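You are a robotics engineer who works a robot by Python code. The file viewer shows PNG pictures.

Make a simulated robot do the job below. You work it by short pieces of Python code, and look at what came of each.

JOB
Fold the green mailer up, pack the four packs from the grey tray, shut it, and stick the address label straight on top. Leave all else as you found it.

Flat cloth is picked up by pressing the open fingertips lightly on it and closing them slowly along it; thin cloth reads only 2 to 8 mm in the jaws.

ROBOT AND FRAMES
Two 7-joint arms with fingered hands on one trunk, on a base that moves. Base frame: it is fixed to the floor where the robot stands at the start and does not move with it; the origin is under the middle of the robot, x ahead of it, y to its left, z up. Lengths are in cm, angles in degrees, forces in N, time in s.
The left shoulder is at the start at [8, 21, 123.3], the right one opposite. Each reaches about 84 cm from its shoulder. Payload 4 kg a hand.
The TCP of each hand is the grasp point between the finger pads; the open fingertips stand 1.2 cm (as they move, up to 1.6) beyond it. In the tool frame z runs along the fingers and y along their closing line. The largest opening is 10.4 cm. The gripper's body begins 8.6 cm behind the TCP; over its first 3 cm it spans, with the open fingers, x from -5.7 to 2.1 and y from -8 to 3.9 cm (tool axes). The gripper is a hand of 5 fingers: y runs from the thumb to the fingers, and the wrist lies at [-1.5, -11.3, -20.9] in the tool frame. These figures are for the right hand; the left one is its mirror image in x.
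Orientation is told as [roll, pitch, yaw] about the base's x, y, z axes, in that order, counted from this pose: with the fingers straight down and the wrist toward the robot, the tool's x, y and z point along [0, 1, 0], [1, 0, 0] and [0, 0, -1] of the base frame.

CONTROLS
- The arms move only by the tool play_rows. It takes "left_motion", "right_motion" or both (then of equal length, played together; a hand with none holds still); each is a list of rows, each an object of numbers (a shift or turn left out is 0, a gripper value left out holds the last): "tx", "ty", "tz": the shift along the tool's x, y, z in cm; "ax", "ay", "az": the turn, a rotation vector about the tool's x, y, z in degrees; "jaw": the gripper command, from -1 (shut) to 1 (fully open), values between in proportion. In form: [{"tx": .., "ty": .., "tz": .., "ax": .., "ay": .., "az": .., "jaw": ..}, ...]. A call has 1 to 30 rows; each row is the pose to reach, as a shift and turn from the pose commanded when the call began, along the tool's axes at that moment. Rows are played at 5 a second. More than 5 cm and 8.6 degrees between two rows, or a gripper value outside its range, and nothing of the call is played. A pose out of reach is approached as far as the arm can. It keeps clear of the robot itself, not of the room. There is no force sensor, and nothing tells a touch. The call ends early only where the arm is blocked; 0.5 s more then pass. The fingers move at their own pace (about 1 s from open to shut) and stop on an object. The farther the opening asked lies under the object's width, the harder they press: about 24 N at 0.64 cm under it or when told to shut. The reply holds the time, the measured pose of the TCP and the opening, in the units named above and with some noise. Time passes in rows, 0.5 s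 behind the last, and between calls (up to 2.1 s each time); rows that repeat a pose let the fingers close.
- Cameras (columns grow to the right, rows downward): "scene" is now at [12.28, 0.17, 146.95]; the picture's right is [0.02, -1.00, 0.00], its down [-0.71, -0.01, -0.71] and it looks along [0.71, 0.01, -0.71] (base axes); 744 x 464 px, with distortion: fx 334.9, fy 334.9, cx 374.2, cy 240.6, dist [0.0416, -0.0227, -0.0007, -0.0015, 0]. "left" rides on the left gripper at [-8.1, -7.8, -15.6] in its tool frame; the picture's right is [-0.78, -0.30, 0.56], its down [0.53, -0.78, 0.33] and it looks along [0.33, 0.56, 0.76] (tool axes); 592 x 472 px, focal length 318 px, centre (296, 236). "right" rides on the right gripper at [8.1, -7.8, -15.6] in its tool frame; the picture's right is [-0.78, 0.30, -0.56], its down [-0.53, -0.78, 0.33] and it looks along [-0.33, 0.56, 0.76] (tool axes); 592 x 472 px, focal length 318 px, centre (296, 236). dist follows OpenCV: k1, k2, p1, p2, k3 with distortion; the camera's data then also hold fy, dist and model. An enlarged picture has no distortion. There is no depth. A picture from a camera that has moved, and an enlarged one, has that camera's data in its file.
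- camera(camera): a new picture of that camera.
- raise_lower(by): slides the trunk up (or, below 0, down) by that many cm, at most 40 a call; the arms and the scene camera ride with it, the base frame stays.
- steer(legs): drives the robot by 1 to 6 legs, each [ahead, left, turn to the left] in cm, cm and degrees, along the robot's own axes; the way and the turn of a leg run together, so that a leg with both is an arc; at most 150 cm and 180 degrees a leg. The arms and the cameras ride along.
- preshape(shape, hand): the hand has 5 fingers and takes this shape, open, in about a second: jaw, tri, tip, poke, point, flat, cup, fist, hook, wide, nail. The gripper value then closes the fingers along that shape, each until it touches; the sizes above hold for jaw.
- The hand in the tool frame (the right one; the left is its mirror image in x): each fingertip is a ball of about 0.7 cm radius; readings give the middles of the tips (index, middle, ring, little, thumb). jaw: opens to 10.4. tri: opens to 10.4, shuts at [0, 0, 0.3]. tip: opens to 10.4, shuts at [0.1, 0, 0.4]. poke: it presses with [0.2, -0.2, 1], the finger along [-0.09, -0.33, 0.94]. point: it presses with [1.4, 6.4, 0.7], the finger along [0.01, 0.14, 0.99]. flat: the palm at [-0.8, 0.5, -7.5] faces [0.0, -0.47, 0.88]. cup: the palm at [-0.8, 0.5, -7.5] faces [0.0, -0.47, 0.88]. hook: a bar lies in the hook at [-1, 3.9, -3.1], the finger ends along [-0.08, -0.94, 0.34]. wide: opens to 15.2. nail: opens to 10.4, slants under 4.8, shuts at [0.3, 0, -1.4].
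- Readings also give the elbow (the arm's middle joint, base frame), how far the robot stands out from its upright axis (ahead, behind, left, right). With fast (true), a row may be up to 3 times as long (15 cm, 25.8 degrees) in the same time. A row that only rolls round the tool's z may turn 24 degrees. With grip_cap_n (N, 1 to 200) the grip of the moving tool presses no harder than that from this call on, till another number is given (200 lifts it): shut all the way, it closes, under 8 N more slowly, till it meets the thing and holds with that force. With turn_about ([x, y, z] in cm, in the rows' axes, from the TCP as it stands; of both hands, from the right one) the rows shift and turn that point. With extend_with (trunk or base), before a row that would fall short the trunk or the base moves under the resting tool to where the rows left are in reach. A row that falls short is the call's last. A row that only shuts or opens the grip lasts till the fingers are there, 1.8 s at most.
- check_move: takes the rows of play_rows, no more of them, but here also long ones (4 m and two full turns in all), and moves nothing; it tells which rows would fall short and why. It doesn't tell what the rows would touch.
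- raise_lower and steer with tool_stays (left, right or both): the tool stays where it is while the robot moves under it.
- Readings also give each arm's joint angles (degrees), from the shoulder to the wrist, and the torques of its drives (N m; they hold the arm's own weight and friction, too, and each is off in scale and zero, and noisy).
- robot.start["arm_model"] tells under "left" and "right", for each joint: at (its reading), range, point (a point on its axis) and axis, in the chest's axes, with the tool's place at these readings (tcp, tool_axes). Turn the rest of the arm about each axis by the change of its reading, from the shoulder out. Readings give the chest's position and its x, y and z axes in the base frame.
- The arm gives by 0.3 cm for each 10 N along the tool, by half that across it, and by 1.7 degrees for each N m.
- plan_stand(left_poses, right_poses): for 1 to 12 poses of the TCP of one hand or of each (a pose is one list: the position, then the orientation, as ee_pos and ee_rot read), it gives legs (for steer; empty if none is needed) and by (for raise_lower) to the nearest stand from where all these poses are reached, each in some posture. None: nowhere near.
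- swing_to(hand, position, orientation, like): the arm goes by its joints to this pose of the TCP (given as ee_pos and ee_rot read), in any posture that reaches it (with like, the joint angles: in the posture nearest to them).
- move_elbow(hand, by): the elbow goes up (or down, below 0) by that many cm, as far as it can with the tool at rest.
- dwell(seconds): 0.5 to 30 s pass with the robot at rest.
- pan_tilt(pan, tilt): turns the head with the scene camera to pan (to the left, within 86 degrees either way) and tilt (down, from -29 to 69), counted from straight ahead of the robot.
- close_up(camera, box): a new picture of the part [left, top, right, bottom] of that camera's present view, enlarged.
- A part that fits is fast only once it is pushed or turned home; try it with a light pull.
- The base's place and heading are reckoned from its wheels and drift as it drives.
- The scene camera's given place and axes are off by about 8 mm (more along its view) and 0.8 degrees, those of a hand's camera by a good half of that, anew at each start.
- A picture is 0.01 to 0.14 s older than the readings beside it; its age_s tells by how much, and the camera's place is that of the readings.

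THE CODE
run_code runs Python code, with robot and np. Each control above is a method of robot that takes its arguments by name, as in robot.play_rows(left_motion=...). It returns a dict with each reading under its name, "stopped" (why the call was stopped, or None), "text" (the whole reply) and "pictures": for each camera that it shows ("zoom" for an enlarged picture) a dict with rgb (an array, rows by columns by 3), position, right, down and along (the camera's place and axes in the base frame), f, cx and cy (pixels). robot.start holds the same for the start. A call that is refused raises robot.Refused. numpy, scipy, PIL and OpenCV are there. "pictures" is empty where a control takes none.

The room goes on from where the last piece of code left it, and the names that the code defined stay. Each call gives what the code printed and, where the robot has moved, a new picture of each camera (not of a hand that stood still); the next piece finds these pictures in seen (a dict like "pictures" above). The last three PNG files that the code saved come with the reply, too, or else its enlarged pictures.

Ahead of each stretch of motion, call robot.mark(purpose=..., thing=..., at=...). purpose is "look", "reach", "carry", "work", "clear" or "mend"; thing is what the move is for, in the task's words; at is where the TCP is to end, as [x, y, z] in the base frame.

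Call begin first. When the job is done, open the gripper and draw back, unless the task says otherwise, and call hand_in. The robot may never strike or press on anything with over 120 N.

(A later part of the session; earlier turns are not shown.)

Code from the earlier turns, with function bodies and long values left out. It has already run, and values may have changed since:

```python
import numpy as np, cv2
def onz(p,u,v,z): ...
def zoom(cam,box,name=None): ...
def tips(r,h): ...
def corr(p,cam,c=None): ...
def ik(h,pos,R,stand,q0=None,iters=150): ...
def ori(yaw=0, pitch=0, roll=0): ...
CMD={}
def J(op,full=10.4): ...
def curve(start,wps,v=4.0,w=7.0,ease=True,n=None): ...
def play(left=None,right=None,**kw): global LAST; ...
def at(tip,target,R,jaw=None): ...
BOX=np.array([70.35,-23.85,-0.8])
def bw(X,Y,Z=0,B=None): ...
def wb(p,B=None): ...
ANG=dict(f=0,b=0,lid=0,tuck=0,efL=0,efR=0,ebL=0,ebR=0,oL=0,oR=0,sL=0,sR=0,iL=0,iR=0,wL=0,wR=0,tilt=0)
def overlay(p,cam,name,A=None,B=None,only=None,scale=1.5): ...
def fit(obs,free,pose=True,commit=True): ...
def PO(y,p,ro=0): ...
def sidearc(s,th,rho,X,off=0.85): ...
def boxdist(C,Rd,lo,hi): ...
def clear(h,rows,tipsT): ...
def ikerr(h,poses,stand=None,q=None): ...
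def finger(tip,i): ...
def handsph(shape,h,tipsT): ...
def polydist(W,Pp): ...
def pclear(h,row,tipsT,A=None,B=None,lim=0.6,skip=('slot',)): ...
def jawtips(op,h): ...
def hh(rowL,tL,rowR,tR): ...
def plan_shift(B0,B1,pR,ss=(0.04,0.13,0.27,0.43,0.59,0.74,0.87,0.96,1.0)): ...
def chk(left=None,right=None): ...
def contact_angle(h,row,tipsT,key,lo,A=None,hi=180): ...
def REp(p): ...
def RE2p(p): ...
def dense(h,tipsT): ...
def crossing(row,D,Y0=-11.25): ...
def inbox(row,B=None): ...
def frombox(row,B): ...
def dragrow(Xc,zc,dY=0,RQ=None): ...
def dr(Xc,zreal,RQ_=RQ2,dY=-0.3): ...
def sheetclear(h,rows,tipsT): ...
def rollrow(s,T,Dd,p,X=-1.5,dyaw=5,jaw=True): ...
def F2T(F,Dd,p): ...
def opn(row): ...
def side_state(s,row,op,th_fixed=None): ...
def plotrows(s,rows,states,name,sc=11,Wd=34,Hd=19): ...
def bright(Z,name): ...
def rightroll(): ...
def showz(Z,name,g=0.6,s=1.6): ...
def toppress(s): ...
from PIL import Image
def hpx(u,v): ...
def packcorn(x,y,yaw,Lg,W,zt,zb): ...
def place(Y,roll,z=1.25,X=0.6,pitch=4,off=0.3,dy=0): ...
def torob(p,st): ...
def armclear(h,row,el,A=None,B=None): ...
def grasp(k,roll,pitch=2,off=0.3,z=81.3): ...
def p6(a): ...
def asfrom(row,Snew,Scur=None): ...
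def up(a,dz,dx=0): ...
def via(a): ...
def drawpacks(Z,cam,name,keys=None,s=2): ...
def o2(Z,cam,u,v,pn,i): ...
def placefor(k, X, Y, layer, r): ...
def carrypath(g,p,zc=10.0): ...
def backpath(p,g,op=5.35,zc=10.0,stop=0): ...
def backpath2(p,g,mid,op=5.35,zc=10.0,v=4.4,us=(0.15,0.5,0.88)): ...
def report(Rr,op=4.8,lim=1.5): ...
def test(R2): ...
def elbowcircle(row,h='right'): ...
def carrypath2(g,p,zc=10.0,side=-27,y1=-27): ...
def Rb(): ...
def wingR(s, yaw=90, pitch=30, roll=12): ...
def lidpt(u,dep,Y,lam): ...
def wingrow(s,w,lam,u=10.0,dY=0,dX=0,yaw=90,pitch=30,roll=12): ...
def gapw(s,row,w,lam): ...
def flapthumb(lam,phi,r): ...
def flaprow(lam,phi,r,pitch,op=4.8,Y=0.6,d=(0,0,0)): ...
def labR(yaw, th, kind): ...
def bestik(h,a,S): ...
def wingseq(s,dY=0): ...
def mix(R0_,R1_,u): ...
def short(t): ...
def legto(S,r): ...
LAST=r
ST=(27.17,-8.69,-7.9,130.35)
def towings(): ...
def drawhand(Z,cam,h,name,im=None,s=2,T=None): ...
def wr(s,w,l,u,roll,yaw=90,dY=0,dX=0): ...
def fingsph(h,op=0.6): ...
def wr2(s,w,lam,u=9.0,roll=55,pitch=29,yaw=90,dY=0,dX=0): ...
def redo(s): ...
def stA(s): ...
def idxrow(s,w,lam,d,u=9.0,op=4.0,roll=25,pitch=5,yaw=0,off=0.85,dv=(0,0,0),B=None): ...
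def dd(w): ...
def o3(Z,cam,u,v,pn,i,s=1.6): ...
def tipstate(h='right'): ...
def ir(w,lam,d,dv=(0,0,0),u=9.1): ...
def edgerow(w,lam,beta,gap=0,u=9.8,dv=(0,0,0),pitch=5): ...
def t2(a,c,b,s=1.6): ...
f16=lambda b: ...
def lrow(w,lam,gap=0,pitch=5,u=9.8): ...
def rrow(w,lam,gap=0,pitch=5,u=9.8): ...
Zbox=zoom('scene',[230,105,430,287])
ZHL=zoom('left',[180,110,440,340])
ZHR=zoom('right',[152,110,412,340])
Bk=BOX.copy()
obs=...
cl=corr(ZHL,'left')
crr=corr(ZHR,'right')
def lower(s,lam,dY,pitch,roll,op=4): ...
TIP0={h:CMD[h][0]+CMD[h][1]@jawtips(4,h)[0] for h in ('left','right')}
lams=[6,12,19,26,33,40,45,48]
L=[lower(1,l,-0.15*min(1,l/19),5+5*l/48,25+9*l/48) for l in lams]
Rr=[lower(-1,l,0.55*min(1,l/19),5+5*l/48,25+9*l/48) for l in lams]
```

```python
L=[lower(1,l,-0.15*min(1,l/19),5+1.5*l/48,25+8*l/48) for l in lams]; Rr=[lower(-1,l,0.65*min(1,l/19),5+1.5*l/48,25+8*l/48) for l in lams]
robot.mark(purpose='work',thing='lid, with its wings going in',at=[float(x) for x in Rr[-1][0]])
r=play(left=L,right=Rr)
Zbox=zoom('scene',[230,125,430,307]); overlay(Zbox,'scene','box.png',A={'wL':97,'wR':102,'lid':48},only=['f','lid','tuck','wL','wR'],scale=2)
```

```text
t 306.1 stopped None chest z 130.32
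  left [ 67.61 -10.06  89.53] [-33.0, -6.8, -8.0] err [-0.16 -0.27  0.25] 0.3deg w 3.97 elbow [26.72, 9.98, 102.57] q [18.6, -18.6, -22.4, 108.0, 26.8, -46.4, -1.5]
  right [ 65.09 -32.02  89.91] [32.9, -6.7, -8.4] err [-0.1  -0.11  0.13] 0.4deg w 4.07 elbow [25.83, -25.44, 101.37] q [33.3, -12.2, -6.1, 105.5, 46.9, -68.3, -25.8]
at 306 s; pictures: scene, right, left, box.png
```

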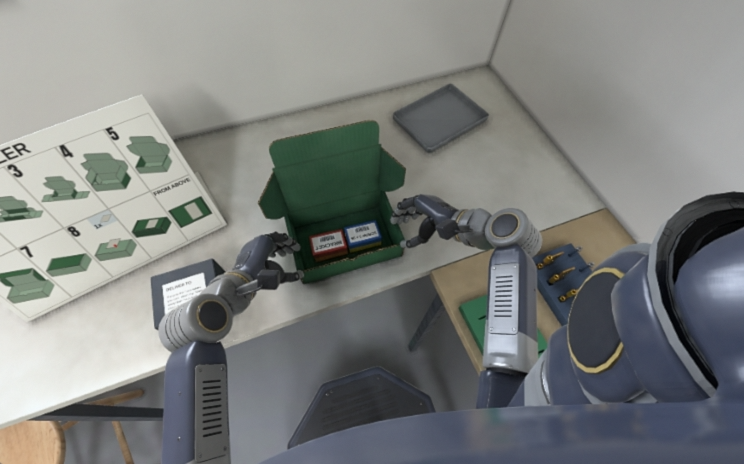

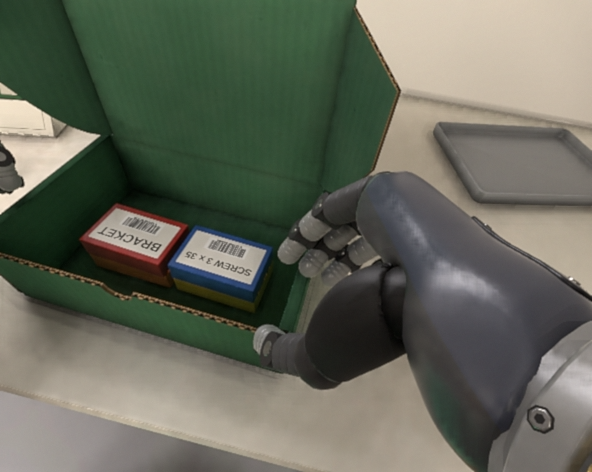

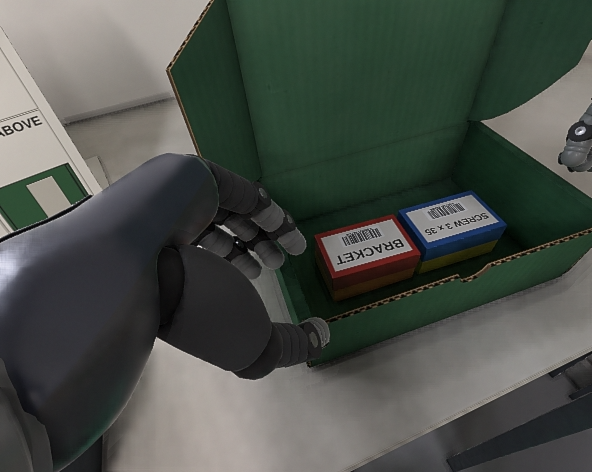

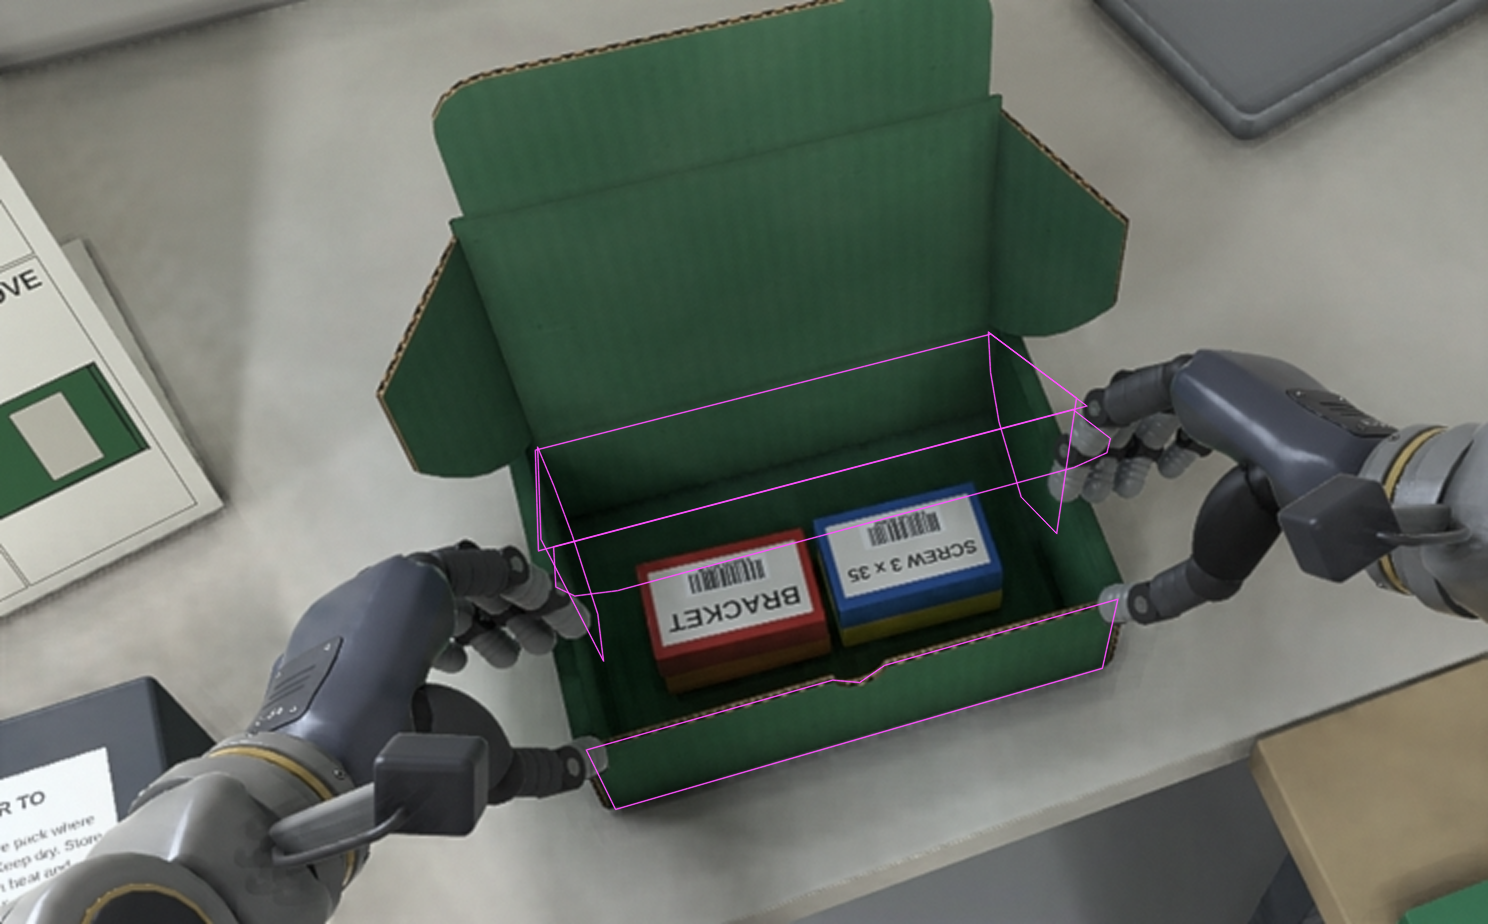

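```python
ANG.update(wL=48,wR=55,lid=0)
fit([o2(Zbox,'scene',452,221,'lid',1),o2(Zbox,'scene',1000,97,'lid',2),o2(Zbox,'scene',379,395,'wL',4),o2(Zbox,'scene',414,468,'wL',3),o2(Zbox,'scene',1127,221,'wR',4),o2(Zbox,'scene',1116,300,'wR',3),o2(Zbox,'scene',615,808,'f',0),o2(Zbox,'scene',1104,667,'f',6),o2(Zbox,'scene',856,683,'f',3)],['lid','wL','wR'])
print([wb(t).round(1) for t in tips(LAST,'left')],[wb(t).round(1) for t in tips(LAST,'right')])
S=robot.camera(camera='scene')['pictures']['scene']
Zs=zoom('scene',[0,90,230,325]); Image.fromarray(Zs['rgb']).resize((1488,924),Image.LANCZOS).save('sheet.png')
```

```text
BOX [ 72.05 -22.04  -6.9 ] {'lid': np.float64(-2.0), 'wL': np.float64(45.8), 'wR': np.float64(50.9)} res cm [0.14 0.09 0.21 0.18 0.18 0.17 0.07 0.1  0.15]
[array([-3.2, 10.6,  9.9]), array([-3., 12.,  9.]), array([-2.9, 13.6,  8.2]), array([-2.7, 15.6,  8.6]), array([-8.5, 11.3,  9. ])] [array([ -3. , -10.1,  10.2]), array([ -2.9, -11.5,   9.3]), array([ -2.9, -13.1,   8.8]), array([ -2.6, -15.1,   9.1]), array([ -8.5, -10.5,   9.3])]
at 306 s; pictures: sheet.png
```

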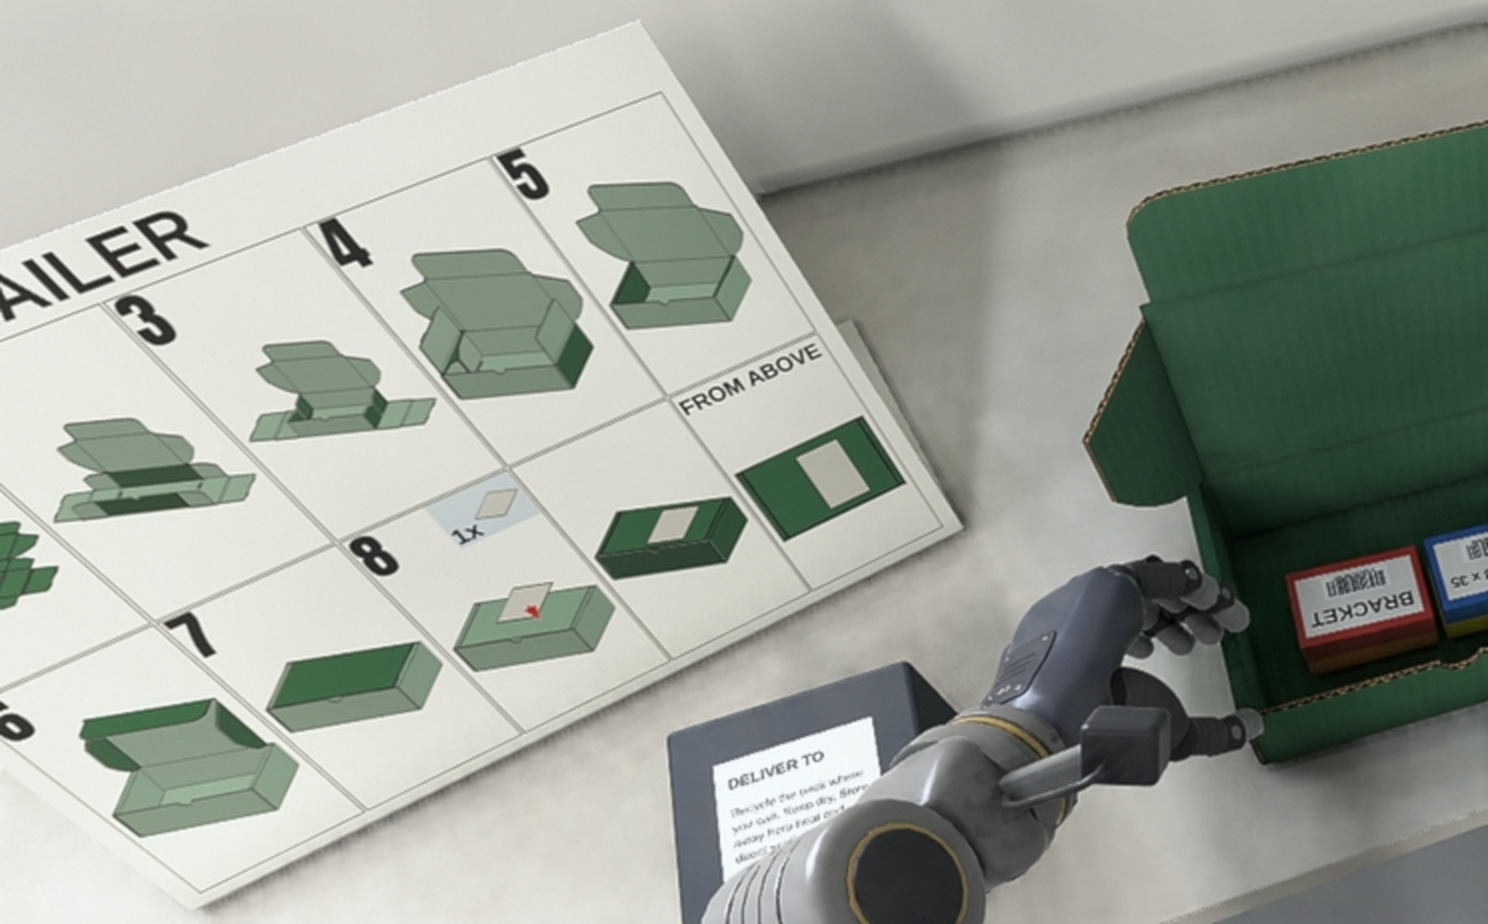

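```python
def pinchrow(w,lam,rho,op,d,u=9.8,pitch=0,yaw=96,gap=0,back=0,jaw='auto'):
    a=np.radians(w); off=0.85+gap
    p=lidpt(u,d*np.sin(a)-off*np.cos(a),10.45+d*np.cos(a)+off*np.sin(a),lam)+[0,0.1,-0.25]
    R=wingR(1,yaw,pitch,rho+lam); row=at(jawtips(op,'left')[4],bw(*p),R,J(op) if jaw=='auto' else jaw)
    return (row[0]-R[:,2]*back,row[1],row[2])
def rrow2(w,lam,gap=0,pitch=5,u=9.8,roll=30): return idxrow(-1,w,lam,5.5-0.7*np.radians(w-51),u=u,off=0.85+gap,dv=(0,-0.2,0),pitch=pitch,roll=roll)
PK_=[(46,-2,42,5.2,5.9,0.6),(46,-2,42,4.4,5.8,0.0),(56,-1.5,38,3.6,5.6,0),(66,-1,34,2.7,5.4,0),(76,-0.5,30,1.8,5.2,0),(85,0,27,1.0,5.05,0),(92,0,25,0.5,5.0,0)]
for w,lam,rho,op,d,gap in PK_:
    a=pinchrow(w,lam,rho,op,d,gap=gap); print(w,wb(a[0]).round(1),pclear('left',a,jawtips(op,'left'),A={'lid':lam,'wL':w},lim=1.0,skip=('slot','base','e')),[wb(t).round(1).tolist() for t in jawtips(op,'left')@a[1].T+a[0]])
for lam,rho in ((10,24),(25,22),(40,20),(50,18)):
    a=pinchrow(93,lam,rho,0.3,5.0); print(lam,wb(a[0]).round(1),pclear('left',a,jawtips(0.3,'left'),A={'lid':lam,'wL':93},lim=1.5,skip=('slot','base','e')),(a[0]+a[1]@[-8.1,-7.8,-15.6]).round(1)); clear('left',[a],jawtips(0.3,'left'))
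    print('   ',ik('left',a[0],a[1],ST,[25,10,-25,85,70,-80,-120])[0].round(),hh(a,jawtips(0.3,'left'),rrow2(98,lam),jawtips(4,'right')))
```

```text
46 [ 4.  12.3 16.9] ['lid:tip3 0.6', 'wL:th0.1 0.5'] [[3.5, 9.1, 16.0], [4.8, 8.9, 17.1], [5.9, 8.6, 18.5], [6.2, 8.5, 20.3], [4.5, 15.7, 16.9]]
46 [ 3.7 12.2 16.9] ['lid:tip3 0.9', 'wL:th0.1 0.1'] [[3.2, 9.4, 16.1], [4.5, 9.2, 17.1], [5.6, 8.9, 18.5], [5.9, 8.7, 20.4], [4.1, 15.2, 16.9]]
56 [ 3.  11.8 17. ] ['wL:th0.1 0.1'] [[2.6, 9.4, 16.2], [3.9, 9.2, 17.1], [5.1, 8.9, 18.5], [5.5, 8.7, 20.3], [3.4, 14.4, 16.9]]
66 [ 2.6 11.4 17. ] ['wL:th0.0 0.1'] [[2.1, 9.4, 16.2], [3.5, 9.2, 17.1], [4.7, 9.0, 18.4], [5.3, 8.7, 20.2], [2.9, 13.5, 16.9]]
76 [ 2.3 10.9 17. ] ['wL:th0.0 0.1'] [[1.8, 9.4, 16.3], [3.3, 9.2, 17.1], [4.6, 9.0, 18.3], [5.2, 8.7, 20.0], [2.6, 12.6, 16.8]]
85 [ 2.1 10.5 17. ] ['wL:th0.0 0.1'] [[1.7, 9.4, 16.3], [3.2, 9.2, 17.1], [4.5, 9.0, 18.2], [5.2, 8.6, 19.9], [2.4, 11.8, 16.8]]
92 [ 2.1 10.2 17. ] ['wL:th0.0 0.1'] [[1.6, 9.3, 16.4], [3.1, 9.1, 17.1], [4.5, 8.8, 18.2], [5.3, 8.5, 19.8], [2.3, 11.2, 16.8]]
10 [ 0.4 10.2 16. ] ['lid:tip3 1.0', 'wL:tip0 -0.1'] [ 60.1  -1.7 104.9]
left {'disp': np.float64(16.5), 'board': np.float64(33.5), 'rack': np.float64(44.8)} lowest 14.55
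    [ 26.  13. -45. 105.  34. -74. -82.] (np.float64(15.1), 'f1.1', 'tip0')
25 [-1.6 10.2 13.9] ['lid:tip3 1.0', 'wL:tip0 -0.1'] [56.4 -1.2 99.2]
left {'disp': np.float64(12.3), 'board': np.float64(31.0), 'rack': np.float64(43.3)} lowest 12.41
    [  12.   -6.  -27.  110.   28.  -59. -102.] (np.float64(15.1), 'f1.1', 'tip0')
40 [-3.1 10.2 11.3] ['lid:tip3 1.0', 'tuck:f3.2 1.4', 'wL:tip0 -0.1'] [54.2 -0.9 92.9]
left {'disp': np.float64(9.1), 'board': np.float64(28.6), 'rack': np.float64(42.2)} lowest 9.84
    [ -25.  -17.    3.  107.   33.  -32. -112.] (np.float64(15.1), 'f1.1', 'tip0')
50 [-3.7 10.2  9.5] ['f:f0.1 1.2', 'lid:tip3 0.9', 'tuck:f3.2 1.3', 'wL:tip0 -0.1', 'oL:th0.0 1.4', 'iL:tip0 1.2'] [53.6 -0.9 88.6]
left {'disp': np.float64(8.3), 'board': np.float64(27.3), 'rack': np.float64(41.7)} lowest 6.29
    [ -53.  -23.   18.  101.   25.  -11. -100.] (np.float64(15.1), 'f1.1', 'tip0')
at 306 s; pictures: none, as the robot has not moved
```

```python
cL=CMD['left']; cR=CMD['right']
p0=pinchrow(46,-2,42,5.2,5.9,gap=0.6); p1=pinchrow(46,-2,42,5.2,5.9,gap=0.6,back=5)
LA=curve(cL,[(bw(-5.5,12.8,14),mix(cL[1],p0[1],0.3),J(5.2)),(bw(-3.5,12.6,19),mix(cL[1],p0[1],0.8),J(5.2)),p1,p0],v=3.2,w=7.8)
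r0=rrow2(51,-2,0.5)
RA=curve(cR,[(bw(-5.0,-14.0,12.5),mix(cR[1],r0[1],0.3),None),(bw(-2.5,-17.3,15.8),mix(cR[1],r0[1],0.7),None),(r0[0]+(bw(0.2,-1.6,0)-bw(0,0,0)),r0[1],None),r0],n=len(LA)-3)
LB=[pinchrow(w,lam,rho,op,d,gap=gap) for w,lam,rho,op,d,gap in PK_[1:]]; RB=[rrow2(w,l) for w,l in ((51,-2),(60,-1.5),(70,-1),(80,-0.5),(90,0),(98,0))]
lams=[(4,25),(10,24),(17,23),(24,22),(31,21),(38,20),(44,19),(48,18)]
LC=[pinchrow(93,l,rho,0.3,5.0,jaw=-1) for l,rho in lams]; RC=[rrow2(98,l,roll=30+3*l/48,pitch=5) for l,rho in lams]
print(len(LA),len(RA),chk(left=LA,right=RA))
n=len(LA); RA2=RA+[RA[-1]]*(n-len(RA))
print(chk(left=LA[1::2]+LB+LC,right=RA2[1::2]+RB+RC))
for i,a in enumerate(LA):
    p_=pclear('left',a,jawtips(5,'left'),lim=1.0,skip=('slot','base','e'))
    if p_: print('L',i,p_)
for i,a in enumerate(RA):
    p_=pclear('right',a,jawtips(4,'right'),lim=1.0,skip=('slot','base','e'))
    if p_: print('R',i,p_)
print([pclear('right',a,jawtips(4,'right'),A={'lid':l,'wR':98},lim=1.0,skip=('slot','base','e')) for a,(l,_) in zip(RC[-3:],lams[-3:])])
```

```text
20 17 every row is in reach
every row is in reach
L 17 ['wL:th0.0 0.9']
L 18 ['wL:th0.0 0.1']
L 19 ['lid:tip3 0.6', 'wL:th0.1 0.4']
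R 15 ['wR:tip0 0.9']
R 16 ['wR:tip0 0.4']
[['wR:tip0 -0.2'], ['wR:tip0 -0.2'], ['wR:tip0 -0.2']]
at 306 s; pictures: scene
```

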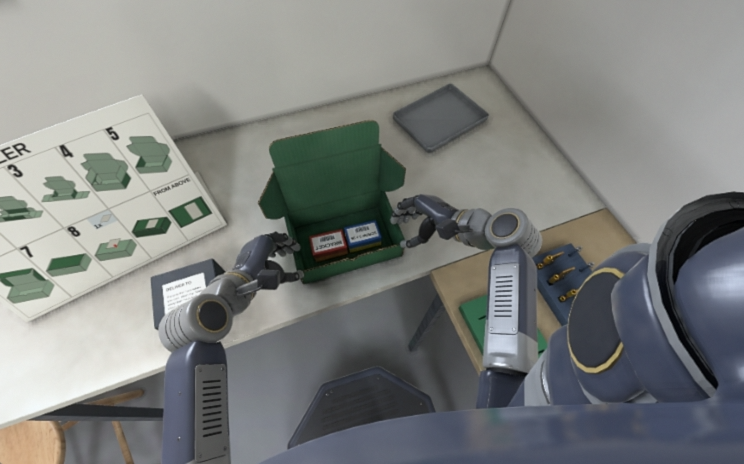

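```python
p0=pinchrow(46,-2,42,6.0,6.2,gap=1.25)
LA=curve(cL,[(bw(-5.3,12.8,13.2),mix(cL[1],p0[1],0.3),J(6.0)),(bw(-3,12.9,16.8),mix(cL[1],p0[1],0.8),J(6.0)),(p0[0]+(bw(-3.2,0.2,0.9)-bw(0,0,0)),p0[1],J(6.0)),p0],v=3.0,w=7.8)
RA=curve(cR,[(bw(-5.0,-14.0,12.5),mix(cR[1],r0[1],0.3),None),(bw(-2.5,-17.3,15.8),mix(cR[1],r0[1],0.7),None),(r0[0]+(bw(0.2,-1.6,0)-bw(0,0,0)),r0[1],None),r0],n=len(LA)-3)
c=chk(left=LA,right=RA); print(len(LA),c,[wb(t).round(1).tolist() for t in jawtips(6,'left')@p0[1].T+p0[0]]); ok=True
for i,a in enumerate(LA):
    p_=pclear('left',a,jawtips(6,'left'),lim=1.0,skip=('slot','base','e'))
    if p_: print('L',i,p_); ok&=all(float(x.split()[-1])>0.45 for x in p_)
if ok and 'every' in c:
    robot.mark(purpose='mend',thing='left wing, to swing the lid by it',at=[float(x) for x in p0[0]])
    r=play(left=LA,right=RA)
    Zbox=zoom('scene',[230,105,430,287]); overlay(Zbox,'scene','box.png',only=['f','lid','tuck','wL','wR'],scale=2)
```

```text
19 every row is in reach [[3.7, 9.0, 15.9], [5.0, 8.8, 17.0], [6.0, 8.5, 18.4], [6.4, 8.4, 20.3], [4.7, 16.4, 16.9]]
L 17 ['wL:th0.0 0.9']
L 18 ['lid:tip3 0.4']
at 306 s; pictures: scene
```

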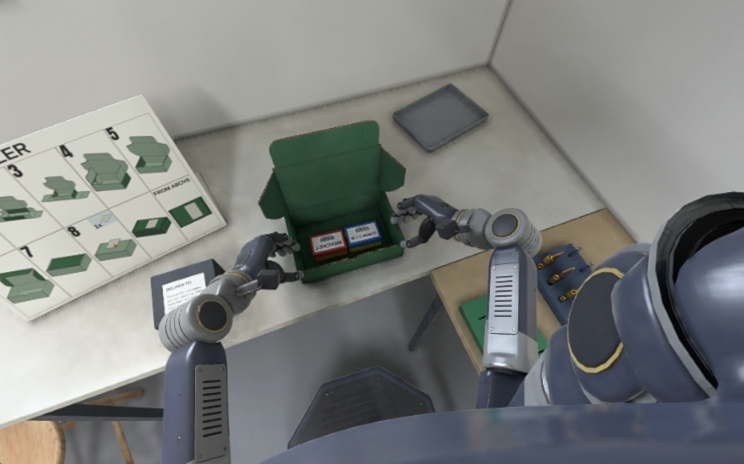

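```python
p0=pinchrow(46,-2,42,6.0,6.6,gap=0.9)
LA=curve(cL,[(bw(-5.3,12.8,13.2),mix(cL[1],p0[1],0.3),J(6.0)),(bw(-3,12.9,16.8),mix(cL[1],p0[1],0.8),J(6.0)),(p0[0]+(bw(-3.0,0.2,0.9)-bw(0,0,0)),p0[1],J(6.0)),p0],v=3.0,w=7.8)
RA=curve(cR,[(bw(-5.0,-14.0,12.5),mix(cR[1],r0[1],0.3),None),(bw(-2.5,-17.3,15.8),mix(cR[1],r0[1],0.7),None),(r0[0]+(bw(0.2,-1.6,0)-bw(0,0,0)),r0[1],None),r0],n=len(LA)-3)
c=chk(left=LA,right=RA); print(len(LA),c,[wb(t).round(1).tolist() for t in jawtips(6,'left')@p0[1].T+p0[0]]); ok=True
for i,a in enumerate(LA):
    p_=pclear('left',a,jawtips(6,'left'),lim=1.0,skip=('slot','base','e'))
    if p_: print('L',i,p_); ok&=all(float(x.split()[-1])>0.45 for x in p_)
if ok and 'every' in c:
    robot.mark(purpose='mend',thing='left wing, to swing the lid by it',at=[float(x) for x in p0[0]])
    r=play(left=LA,right=RA)
    Zbox=zoom('scene',[230,105,430,287]); overlay(Zbox,'scene','box.png',only=['f','lid','tuck','wL','wR'],scale=2)
```

```text
19 every row is in reach [[3.2, 9.0, 16.0], [4.4, 8.8, 17.0], [5.5, 8.5, 18.4], [5.8, 8.4, 20.3], [4.2, 16.4, 16.9]]
L 17 ['wL:th0.0 1.0']
L 18 ['lid:tip3 1.0']
t 310.2 stopped None chest z 130.27
  left [ 77.16 -10.17  97.07] [39.9, 3.9, -101.3] err [-0.04 -0.21  0.18] 0.2deg w 5.97 elbow [41.95, 11.27, 100.73] q [4.7, 11.5, -15.4, 103.9, 32.9, -74.9, -93.8]
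  right [ 71.68 -37.76  96.8 ] [30.2, -5.2, -7.4] err [-0.05 -0.17 -0.17] 0.6deg w 4.07 elbow [34.4, -32.81, 100.59] q [30.7, 9.9, -4.7, 101.6, 42.3, -81.1, -12.5]
at 310 s; pictures: scene, right, left, box.png
```

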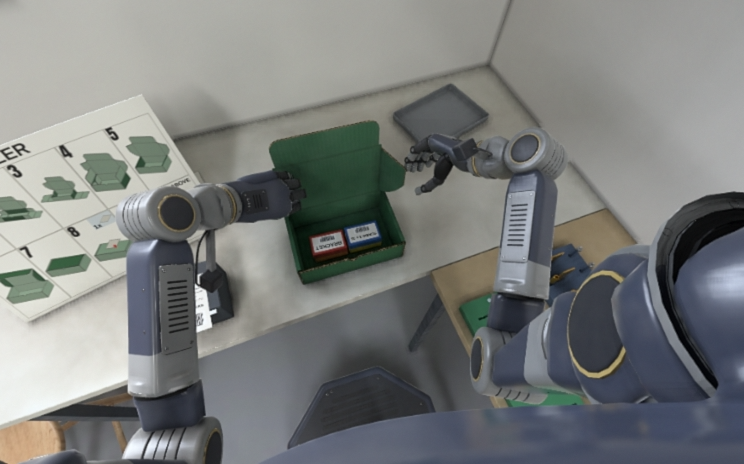

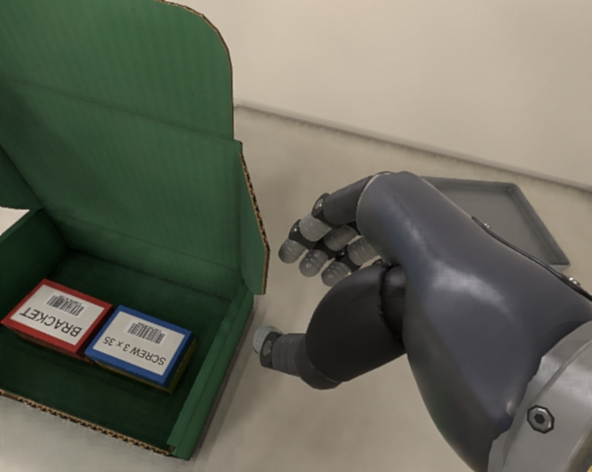

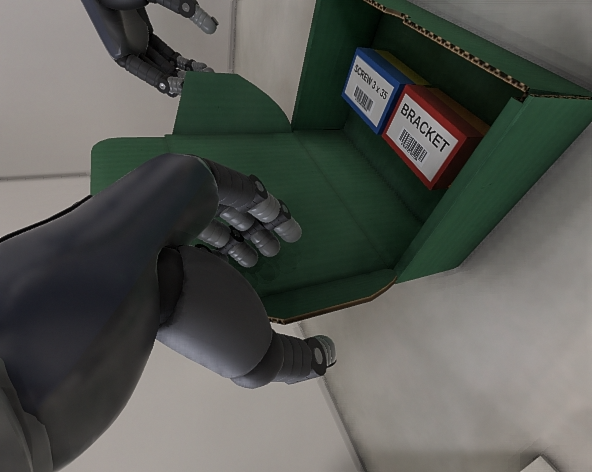

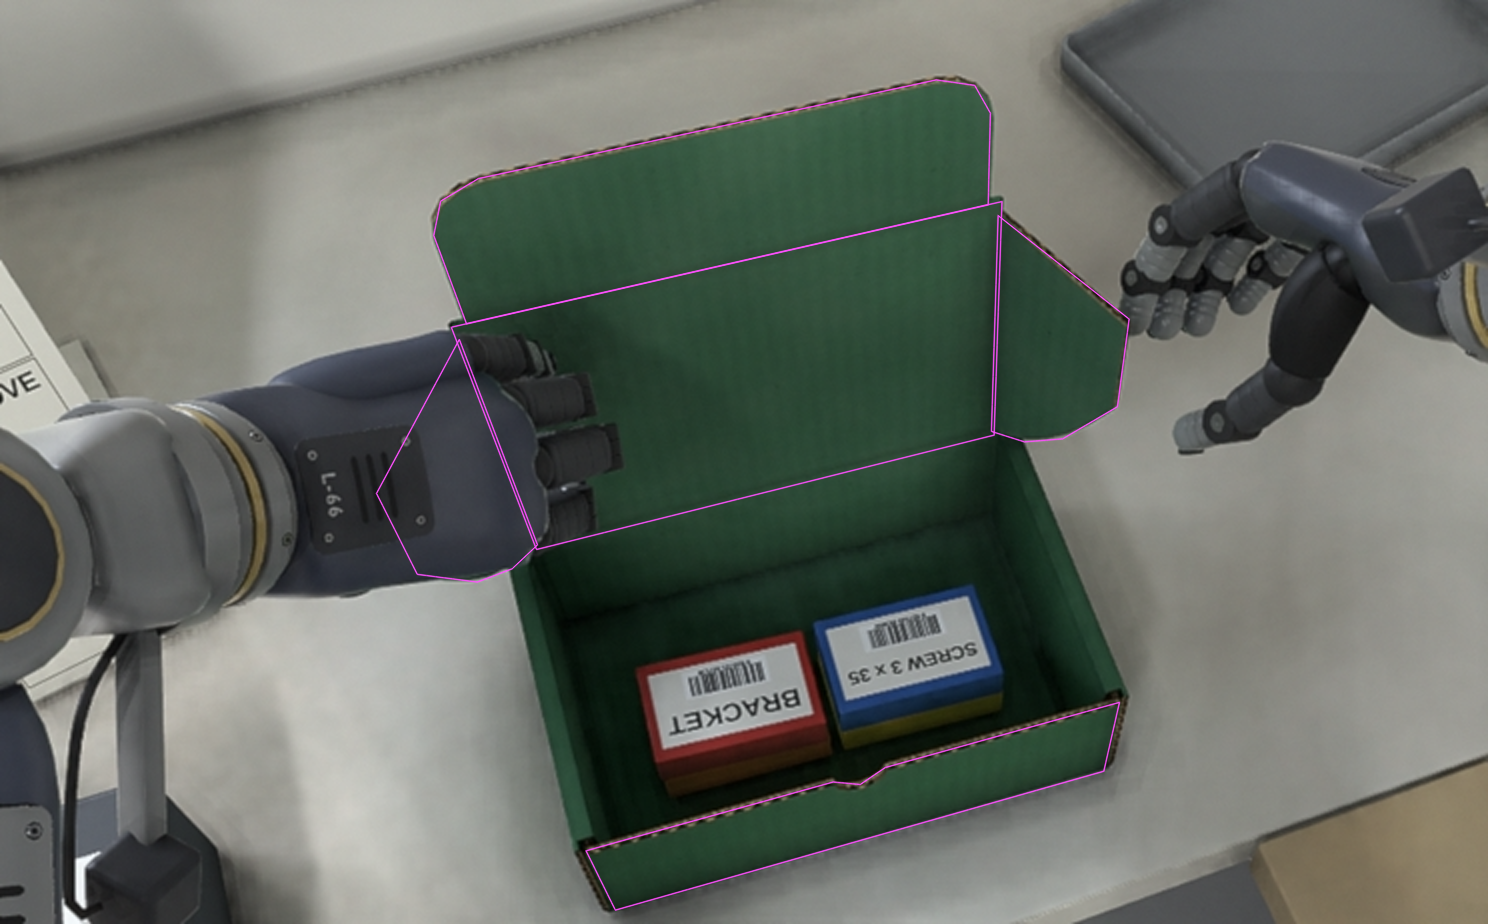

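```python
PK_=[(46,-2,42,5.2,6.0,0.5),(46,-2,41,4.4,5.65,0.0),(56,-1.5,38,3.6,5.45,0),(66,-1,35,2.7,5.25,0),(76,-0.5,32,1.8,5.05,0),(85,0,29,1.0,4.9,0),(92,0,27,0.55,4.8,0)]
LB=[pinchrow(w,lam,rho,op,d,gap=gap) for w,lam,rho,op,d,gap in PK_]; LB+=[pinchrow(92,0,27,0.3,4.8,jaw=-1)]*3
RB=[rrow2(51,-2,0.25)]+[rrow2(w,l) for w,l in ((51,-2),(60,-1.5),(70,-1),(80,-0.5),(90,0),(98,0))]
print(chk(left=LB,right=RB))
robot.mark(purpose='work',thing='wings of the lid',at=[float(x) for x in LB[-1][0]])
r=play(left=LB,right=RB); print(r['left_fingertips'],[wb(t).round(1).tolist() for t in tips(r,'left')])
Zbox=zoom('scene',[230,105,430,287]); overlay(Zbox,'scene','box.png',A={'lid':0,'wL':92,'wR':98},only=['f','lid','tuck','wL','wR'],scale=2)
ZHL=zoom('left',[180,130,480,400]); overlay(ZHL,'left','hl.png',A={'lid':0,'wL':92,'wR':98},only=['lid','wL','oL'],scale=1.6)
```

```text
every row is in reach
t 312.6 stopped None chest z 130.27
  left [ 75.5  -12.27  97.2 ] [27.2, 2.9, -102.3] err [-0.06 -0.17  0.18] 0.4deg w 0.83 elbow [46.2, 10.57, 101.66] q [1.4, 19.7, -16.3, 98.9, 34.4, -85.4, -81.3]
  right [ 70.21 -33.31  96.87] [30.0, -5.1, -7.1] err [-0.14 -0.27  0.01] 0.2deg w 3.98 elbow [32.03, -30.67, 100.2] q [27.2, 3.5, -7.3, 108.3, 39.0, -78.0, -8.3]
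[[-0.5, -0.08, 0.21], [1.03, 0.09, 0.03], [2.86, 0.2, 0.0], [4.37, 0.29, -1.19], [-0.2, -1.42, 0.11]] [[1.9, 10.2, 16.8], [3.2, 9.9, 17.6], [4.8, 9.6, 18.5], [5.5, 9.4, 20.2], [2.3, 11.5, 17.1]]
at 313 s; pictures: scene, right, left, box.png, hl.png
```

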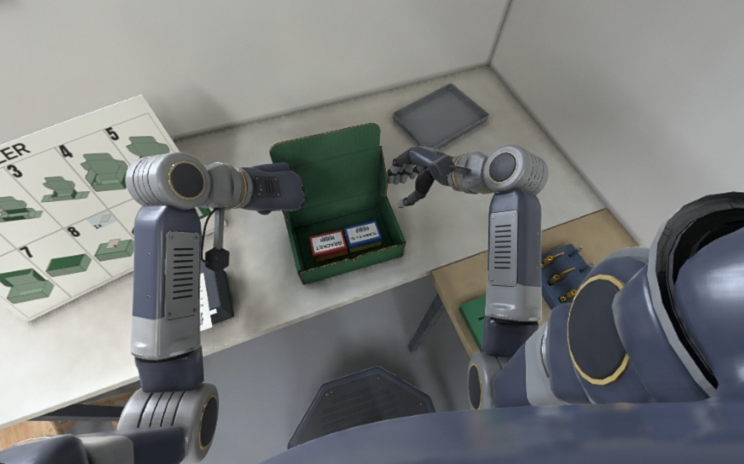

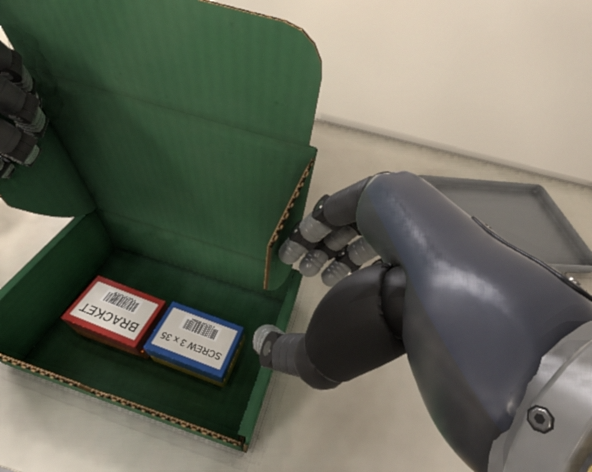

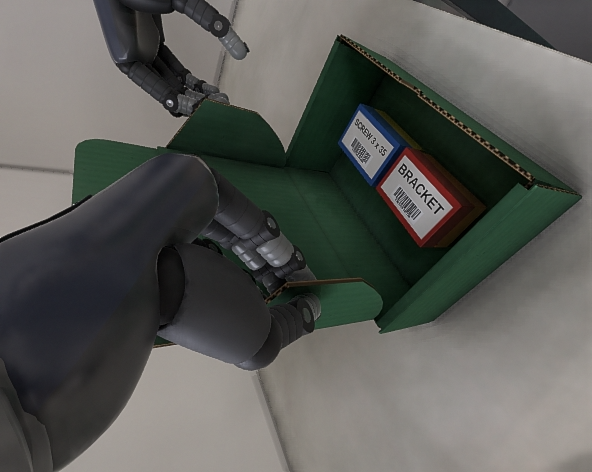

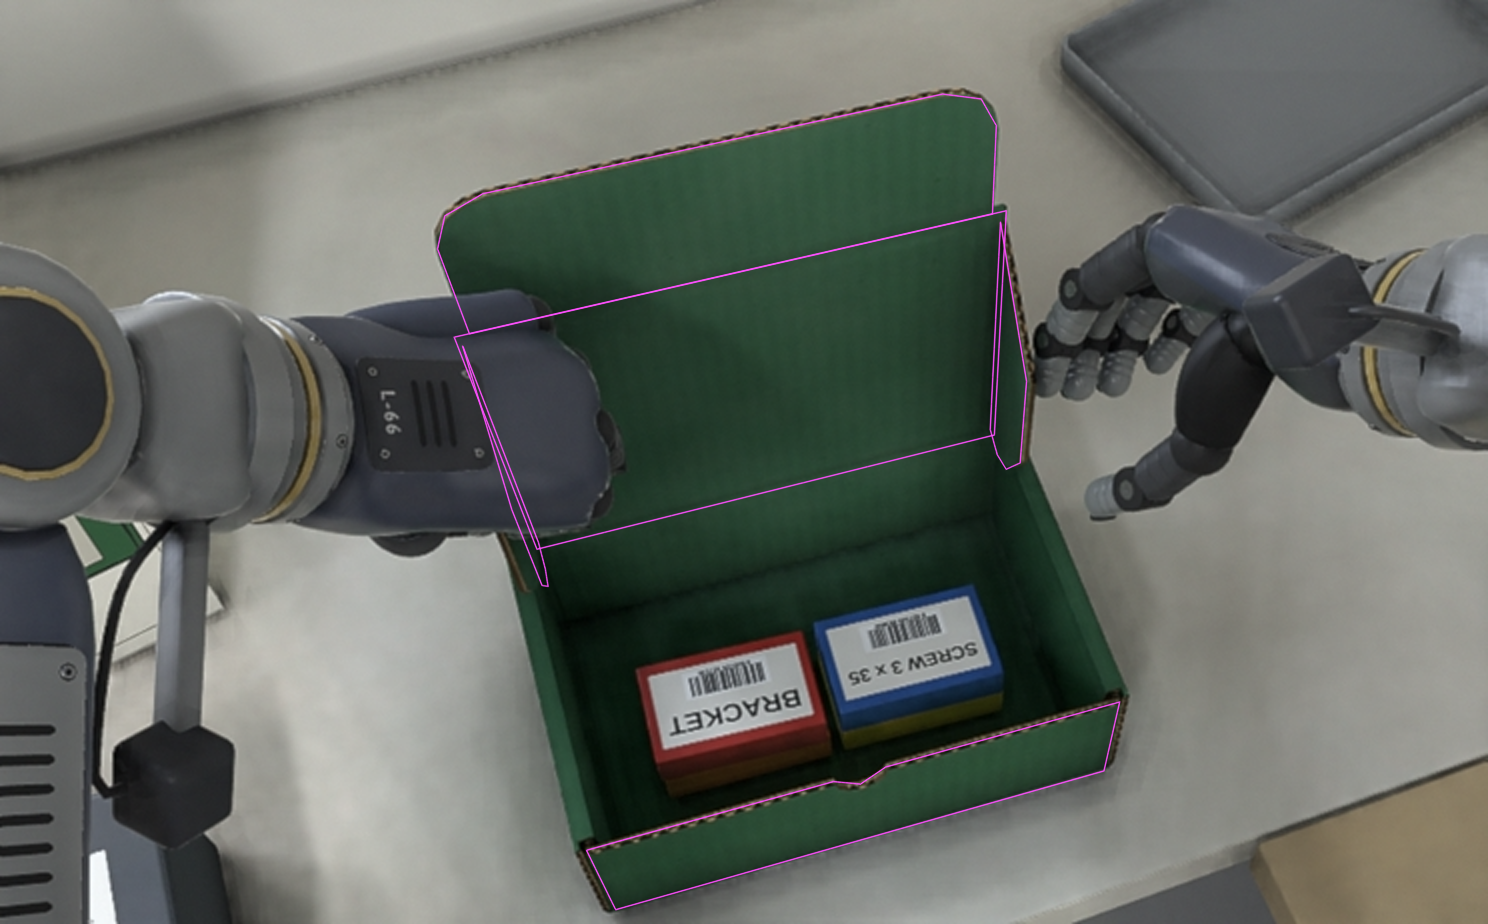

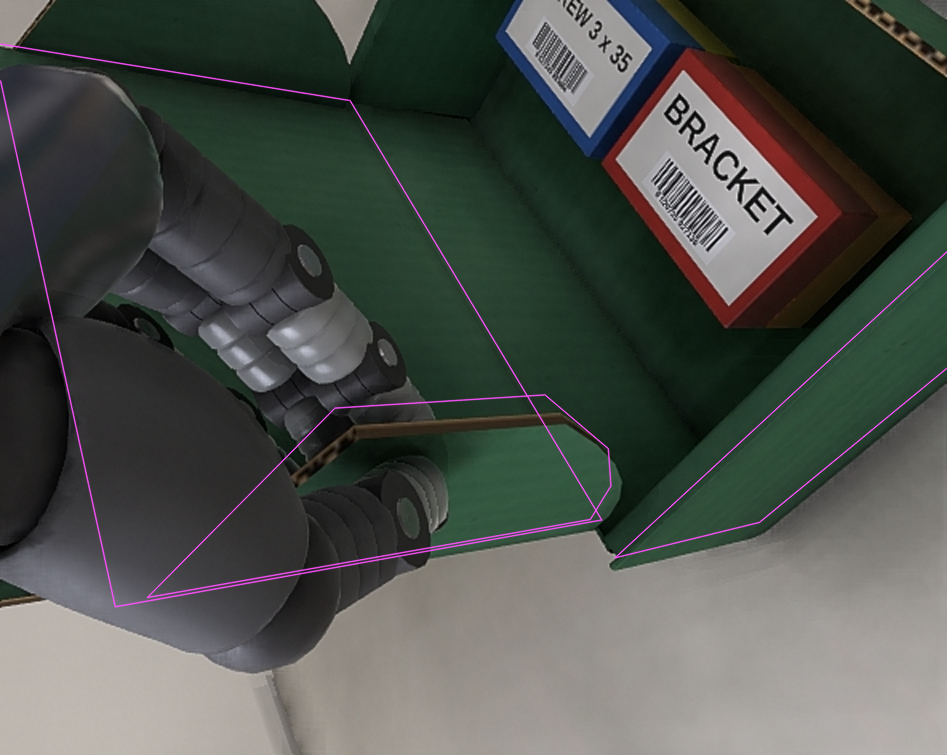

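```python
def LCrow(l,rho,dY): a=pinchrow(92,l,rho,0.3,4.8,jaw=None); return (a[0]+(bw(0,dY,0)-bw(0,0,0)),a[1],None)
LC=[LCrow(2,26.5,-0.4),LCrow(7,26,-0.65),LCrow(14,25,-0.7)]; RC=[rrow2(99,l) for l in (2,7,14)]
print(chk(left=LC,right=RC))
robot.mark(purpose='work',thing='lid, with its wings going in',at=[float(x) for x in LC[-1][0]])
r=play(left=LC,right=RC); print(r['left_fingertips'])
Zbox=zoom('scene',[230,105,430,287]); overlay(Zbox,'scene','box.png',A={'lid':14,'wL':93,'wR':98},only=['f','lid','tuck','wL','wR'],scale=2)
ZHL=zoom('left',[180,130,480,400]); showz(ZHL,'hl.png',s=1.6)
ZHR=zoom('right',[152,110,412,340]); showz(ZHR,'hr.png',s=1.6)
```

```text
every row is in reach
t 313.7 stopped None chest z 130.34
  left [ 73.21 -12.7   95.88] [39.3, 3.7, -101.2] err [-0.02 -0.17  0.37] 0.6deg w 0.01 elbow [38.87, 11.56, 100.13] q [1.0, 5.4, -18.2, 107.8, 27.8, -70.9, -89.1]
  right [ 68.21 -32.8   95.54] [30.0, -5.2, -7.1] err [ 0.04 -0.11  0.18] 0.3deg w 3.99 elbow [29.72, -28.92, 100.58] q [28.2, -1.9, -6.2, 110.1, 40.0, -76.5, -12.2]
[[-0.51, -0.19, 0.18], [0.89, -0.33, 0.14], [2.73, 0.06, 0.06], [4.29, 0.07, -1.23], [-0.17, -1.51, 0.12]]
at 314 s; pictures: scene, right, left, box.png, hl.png, hr.png
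```

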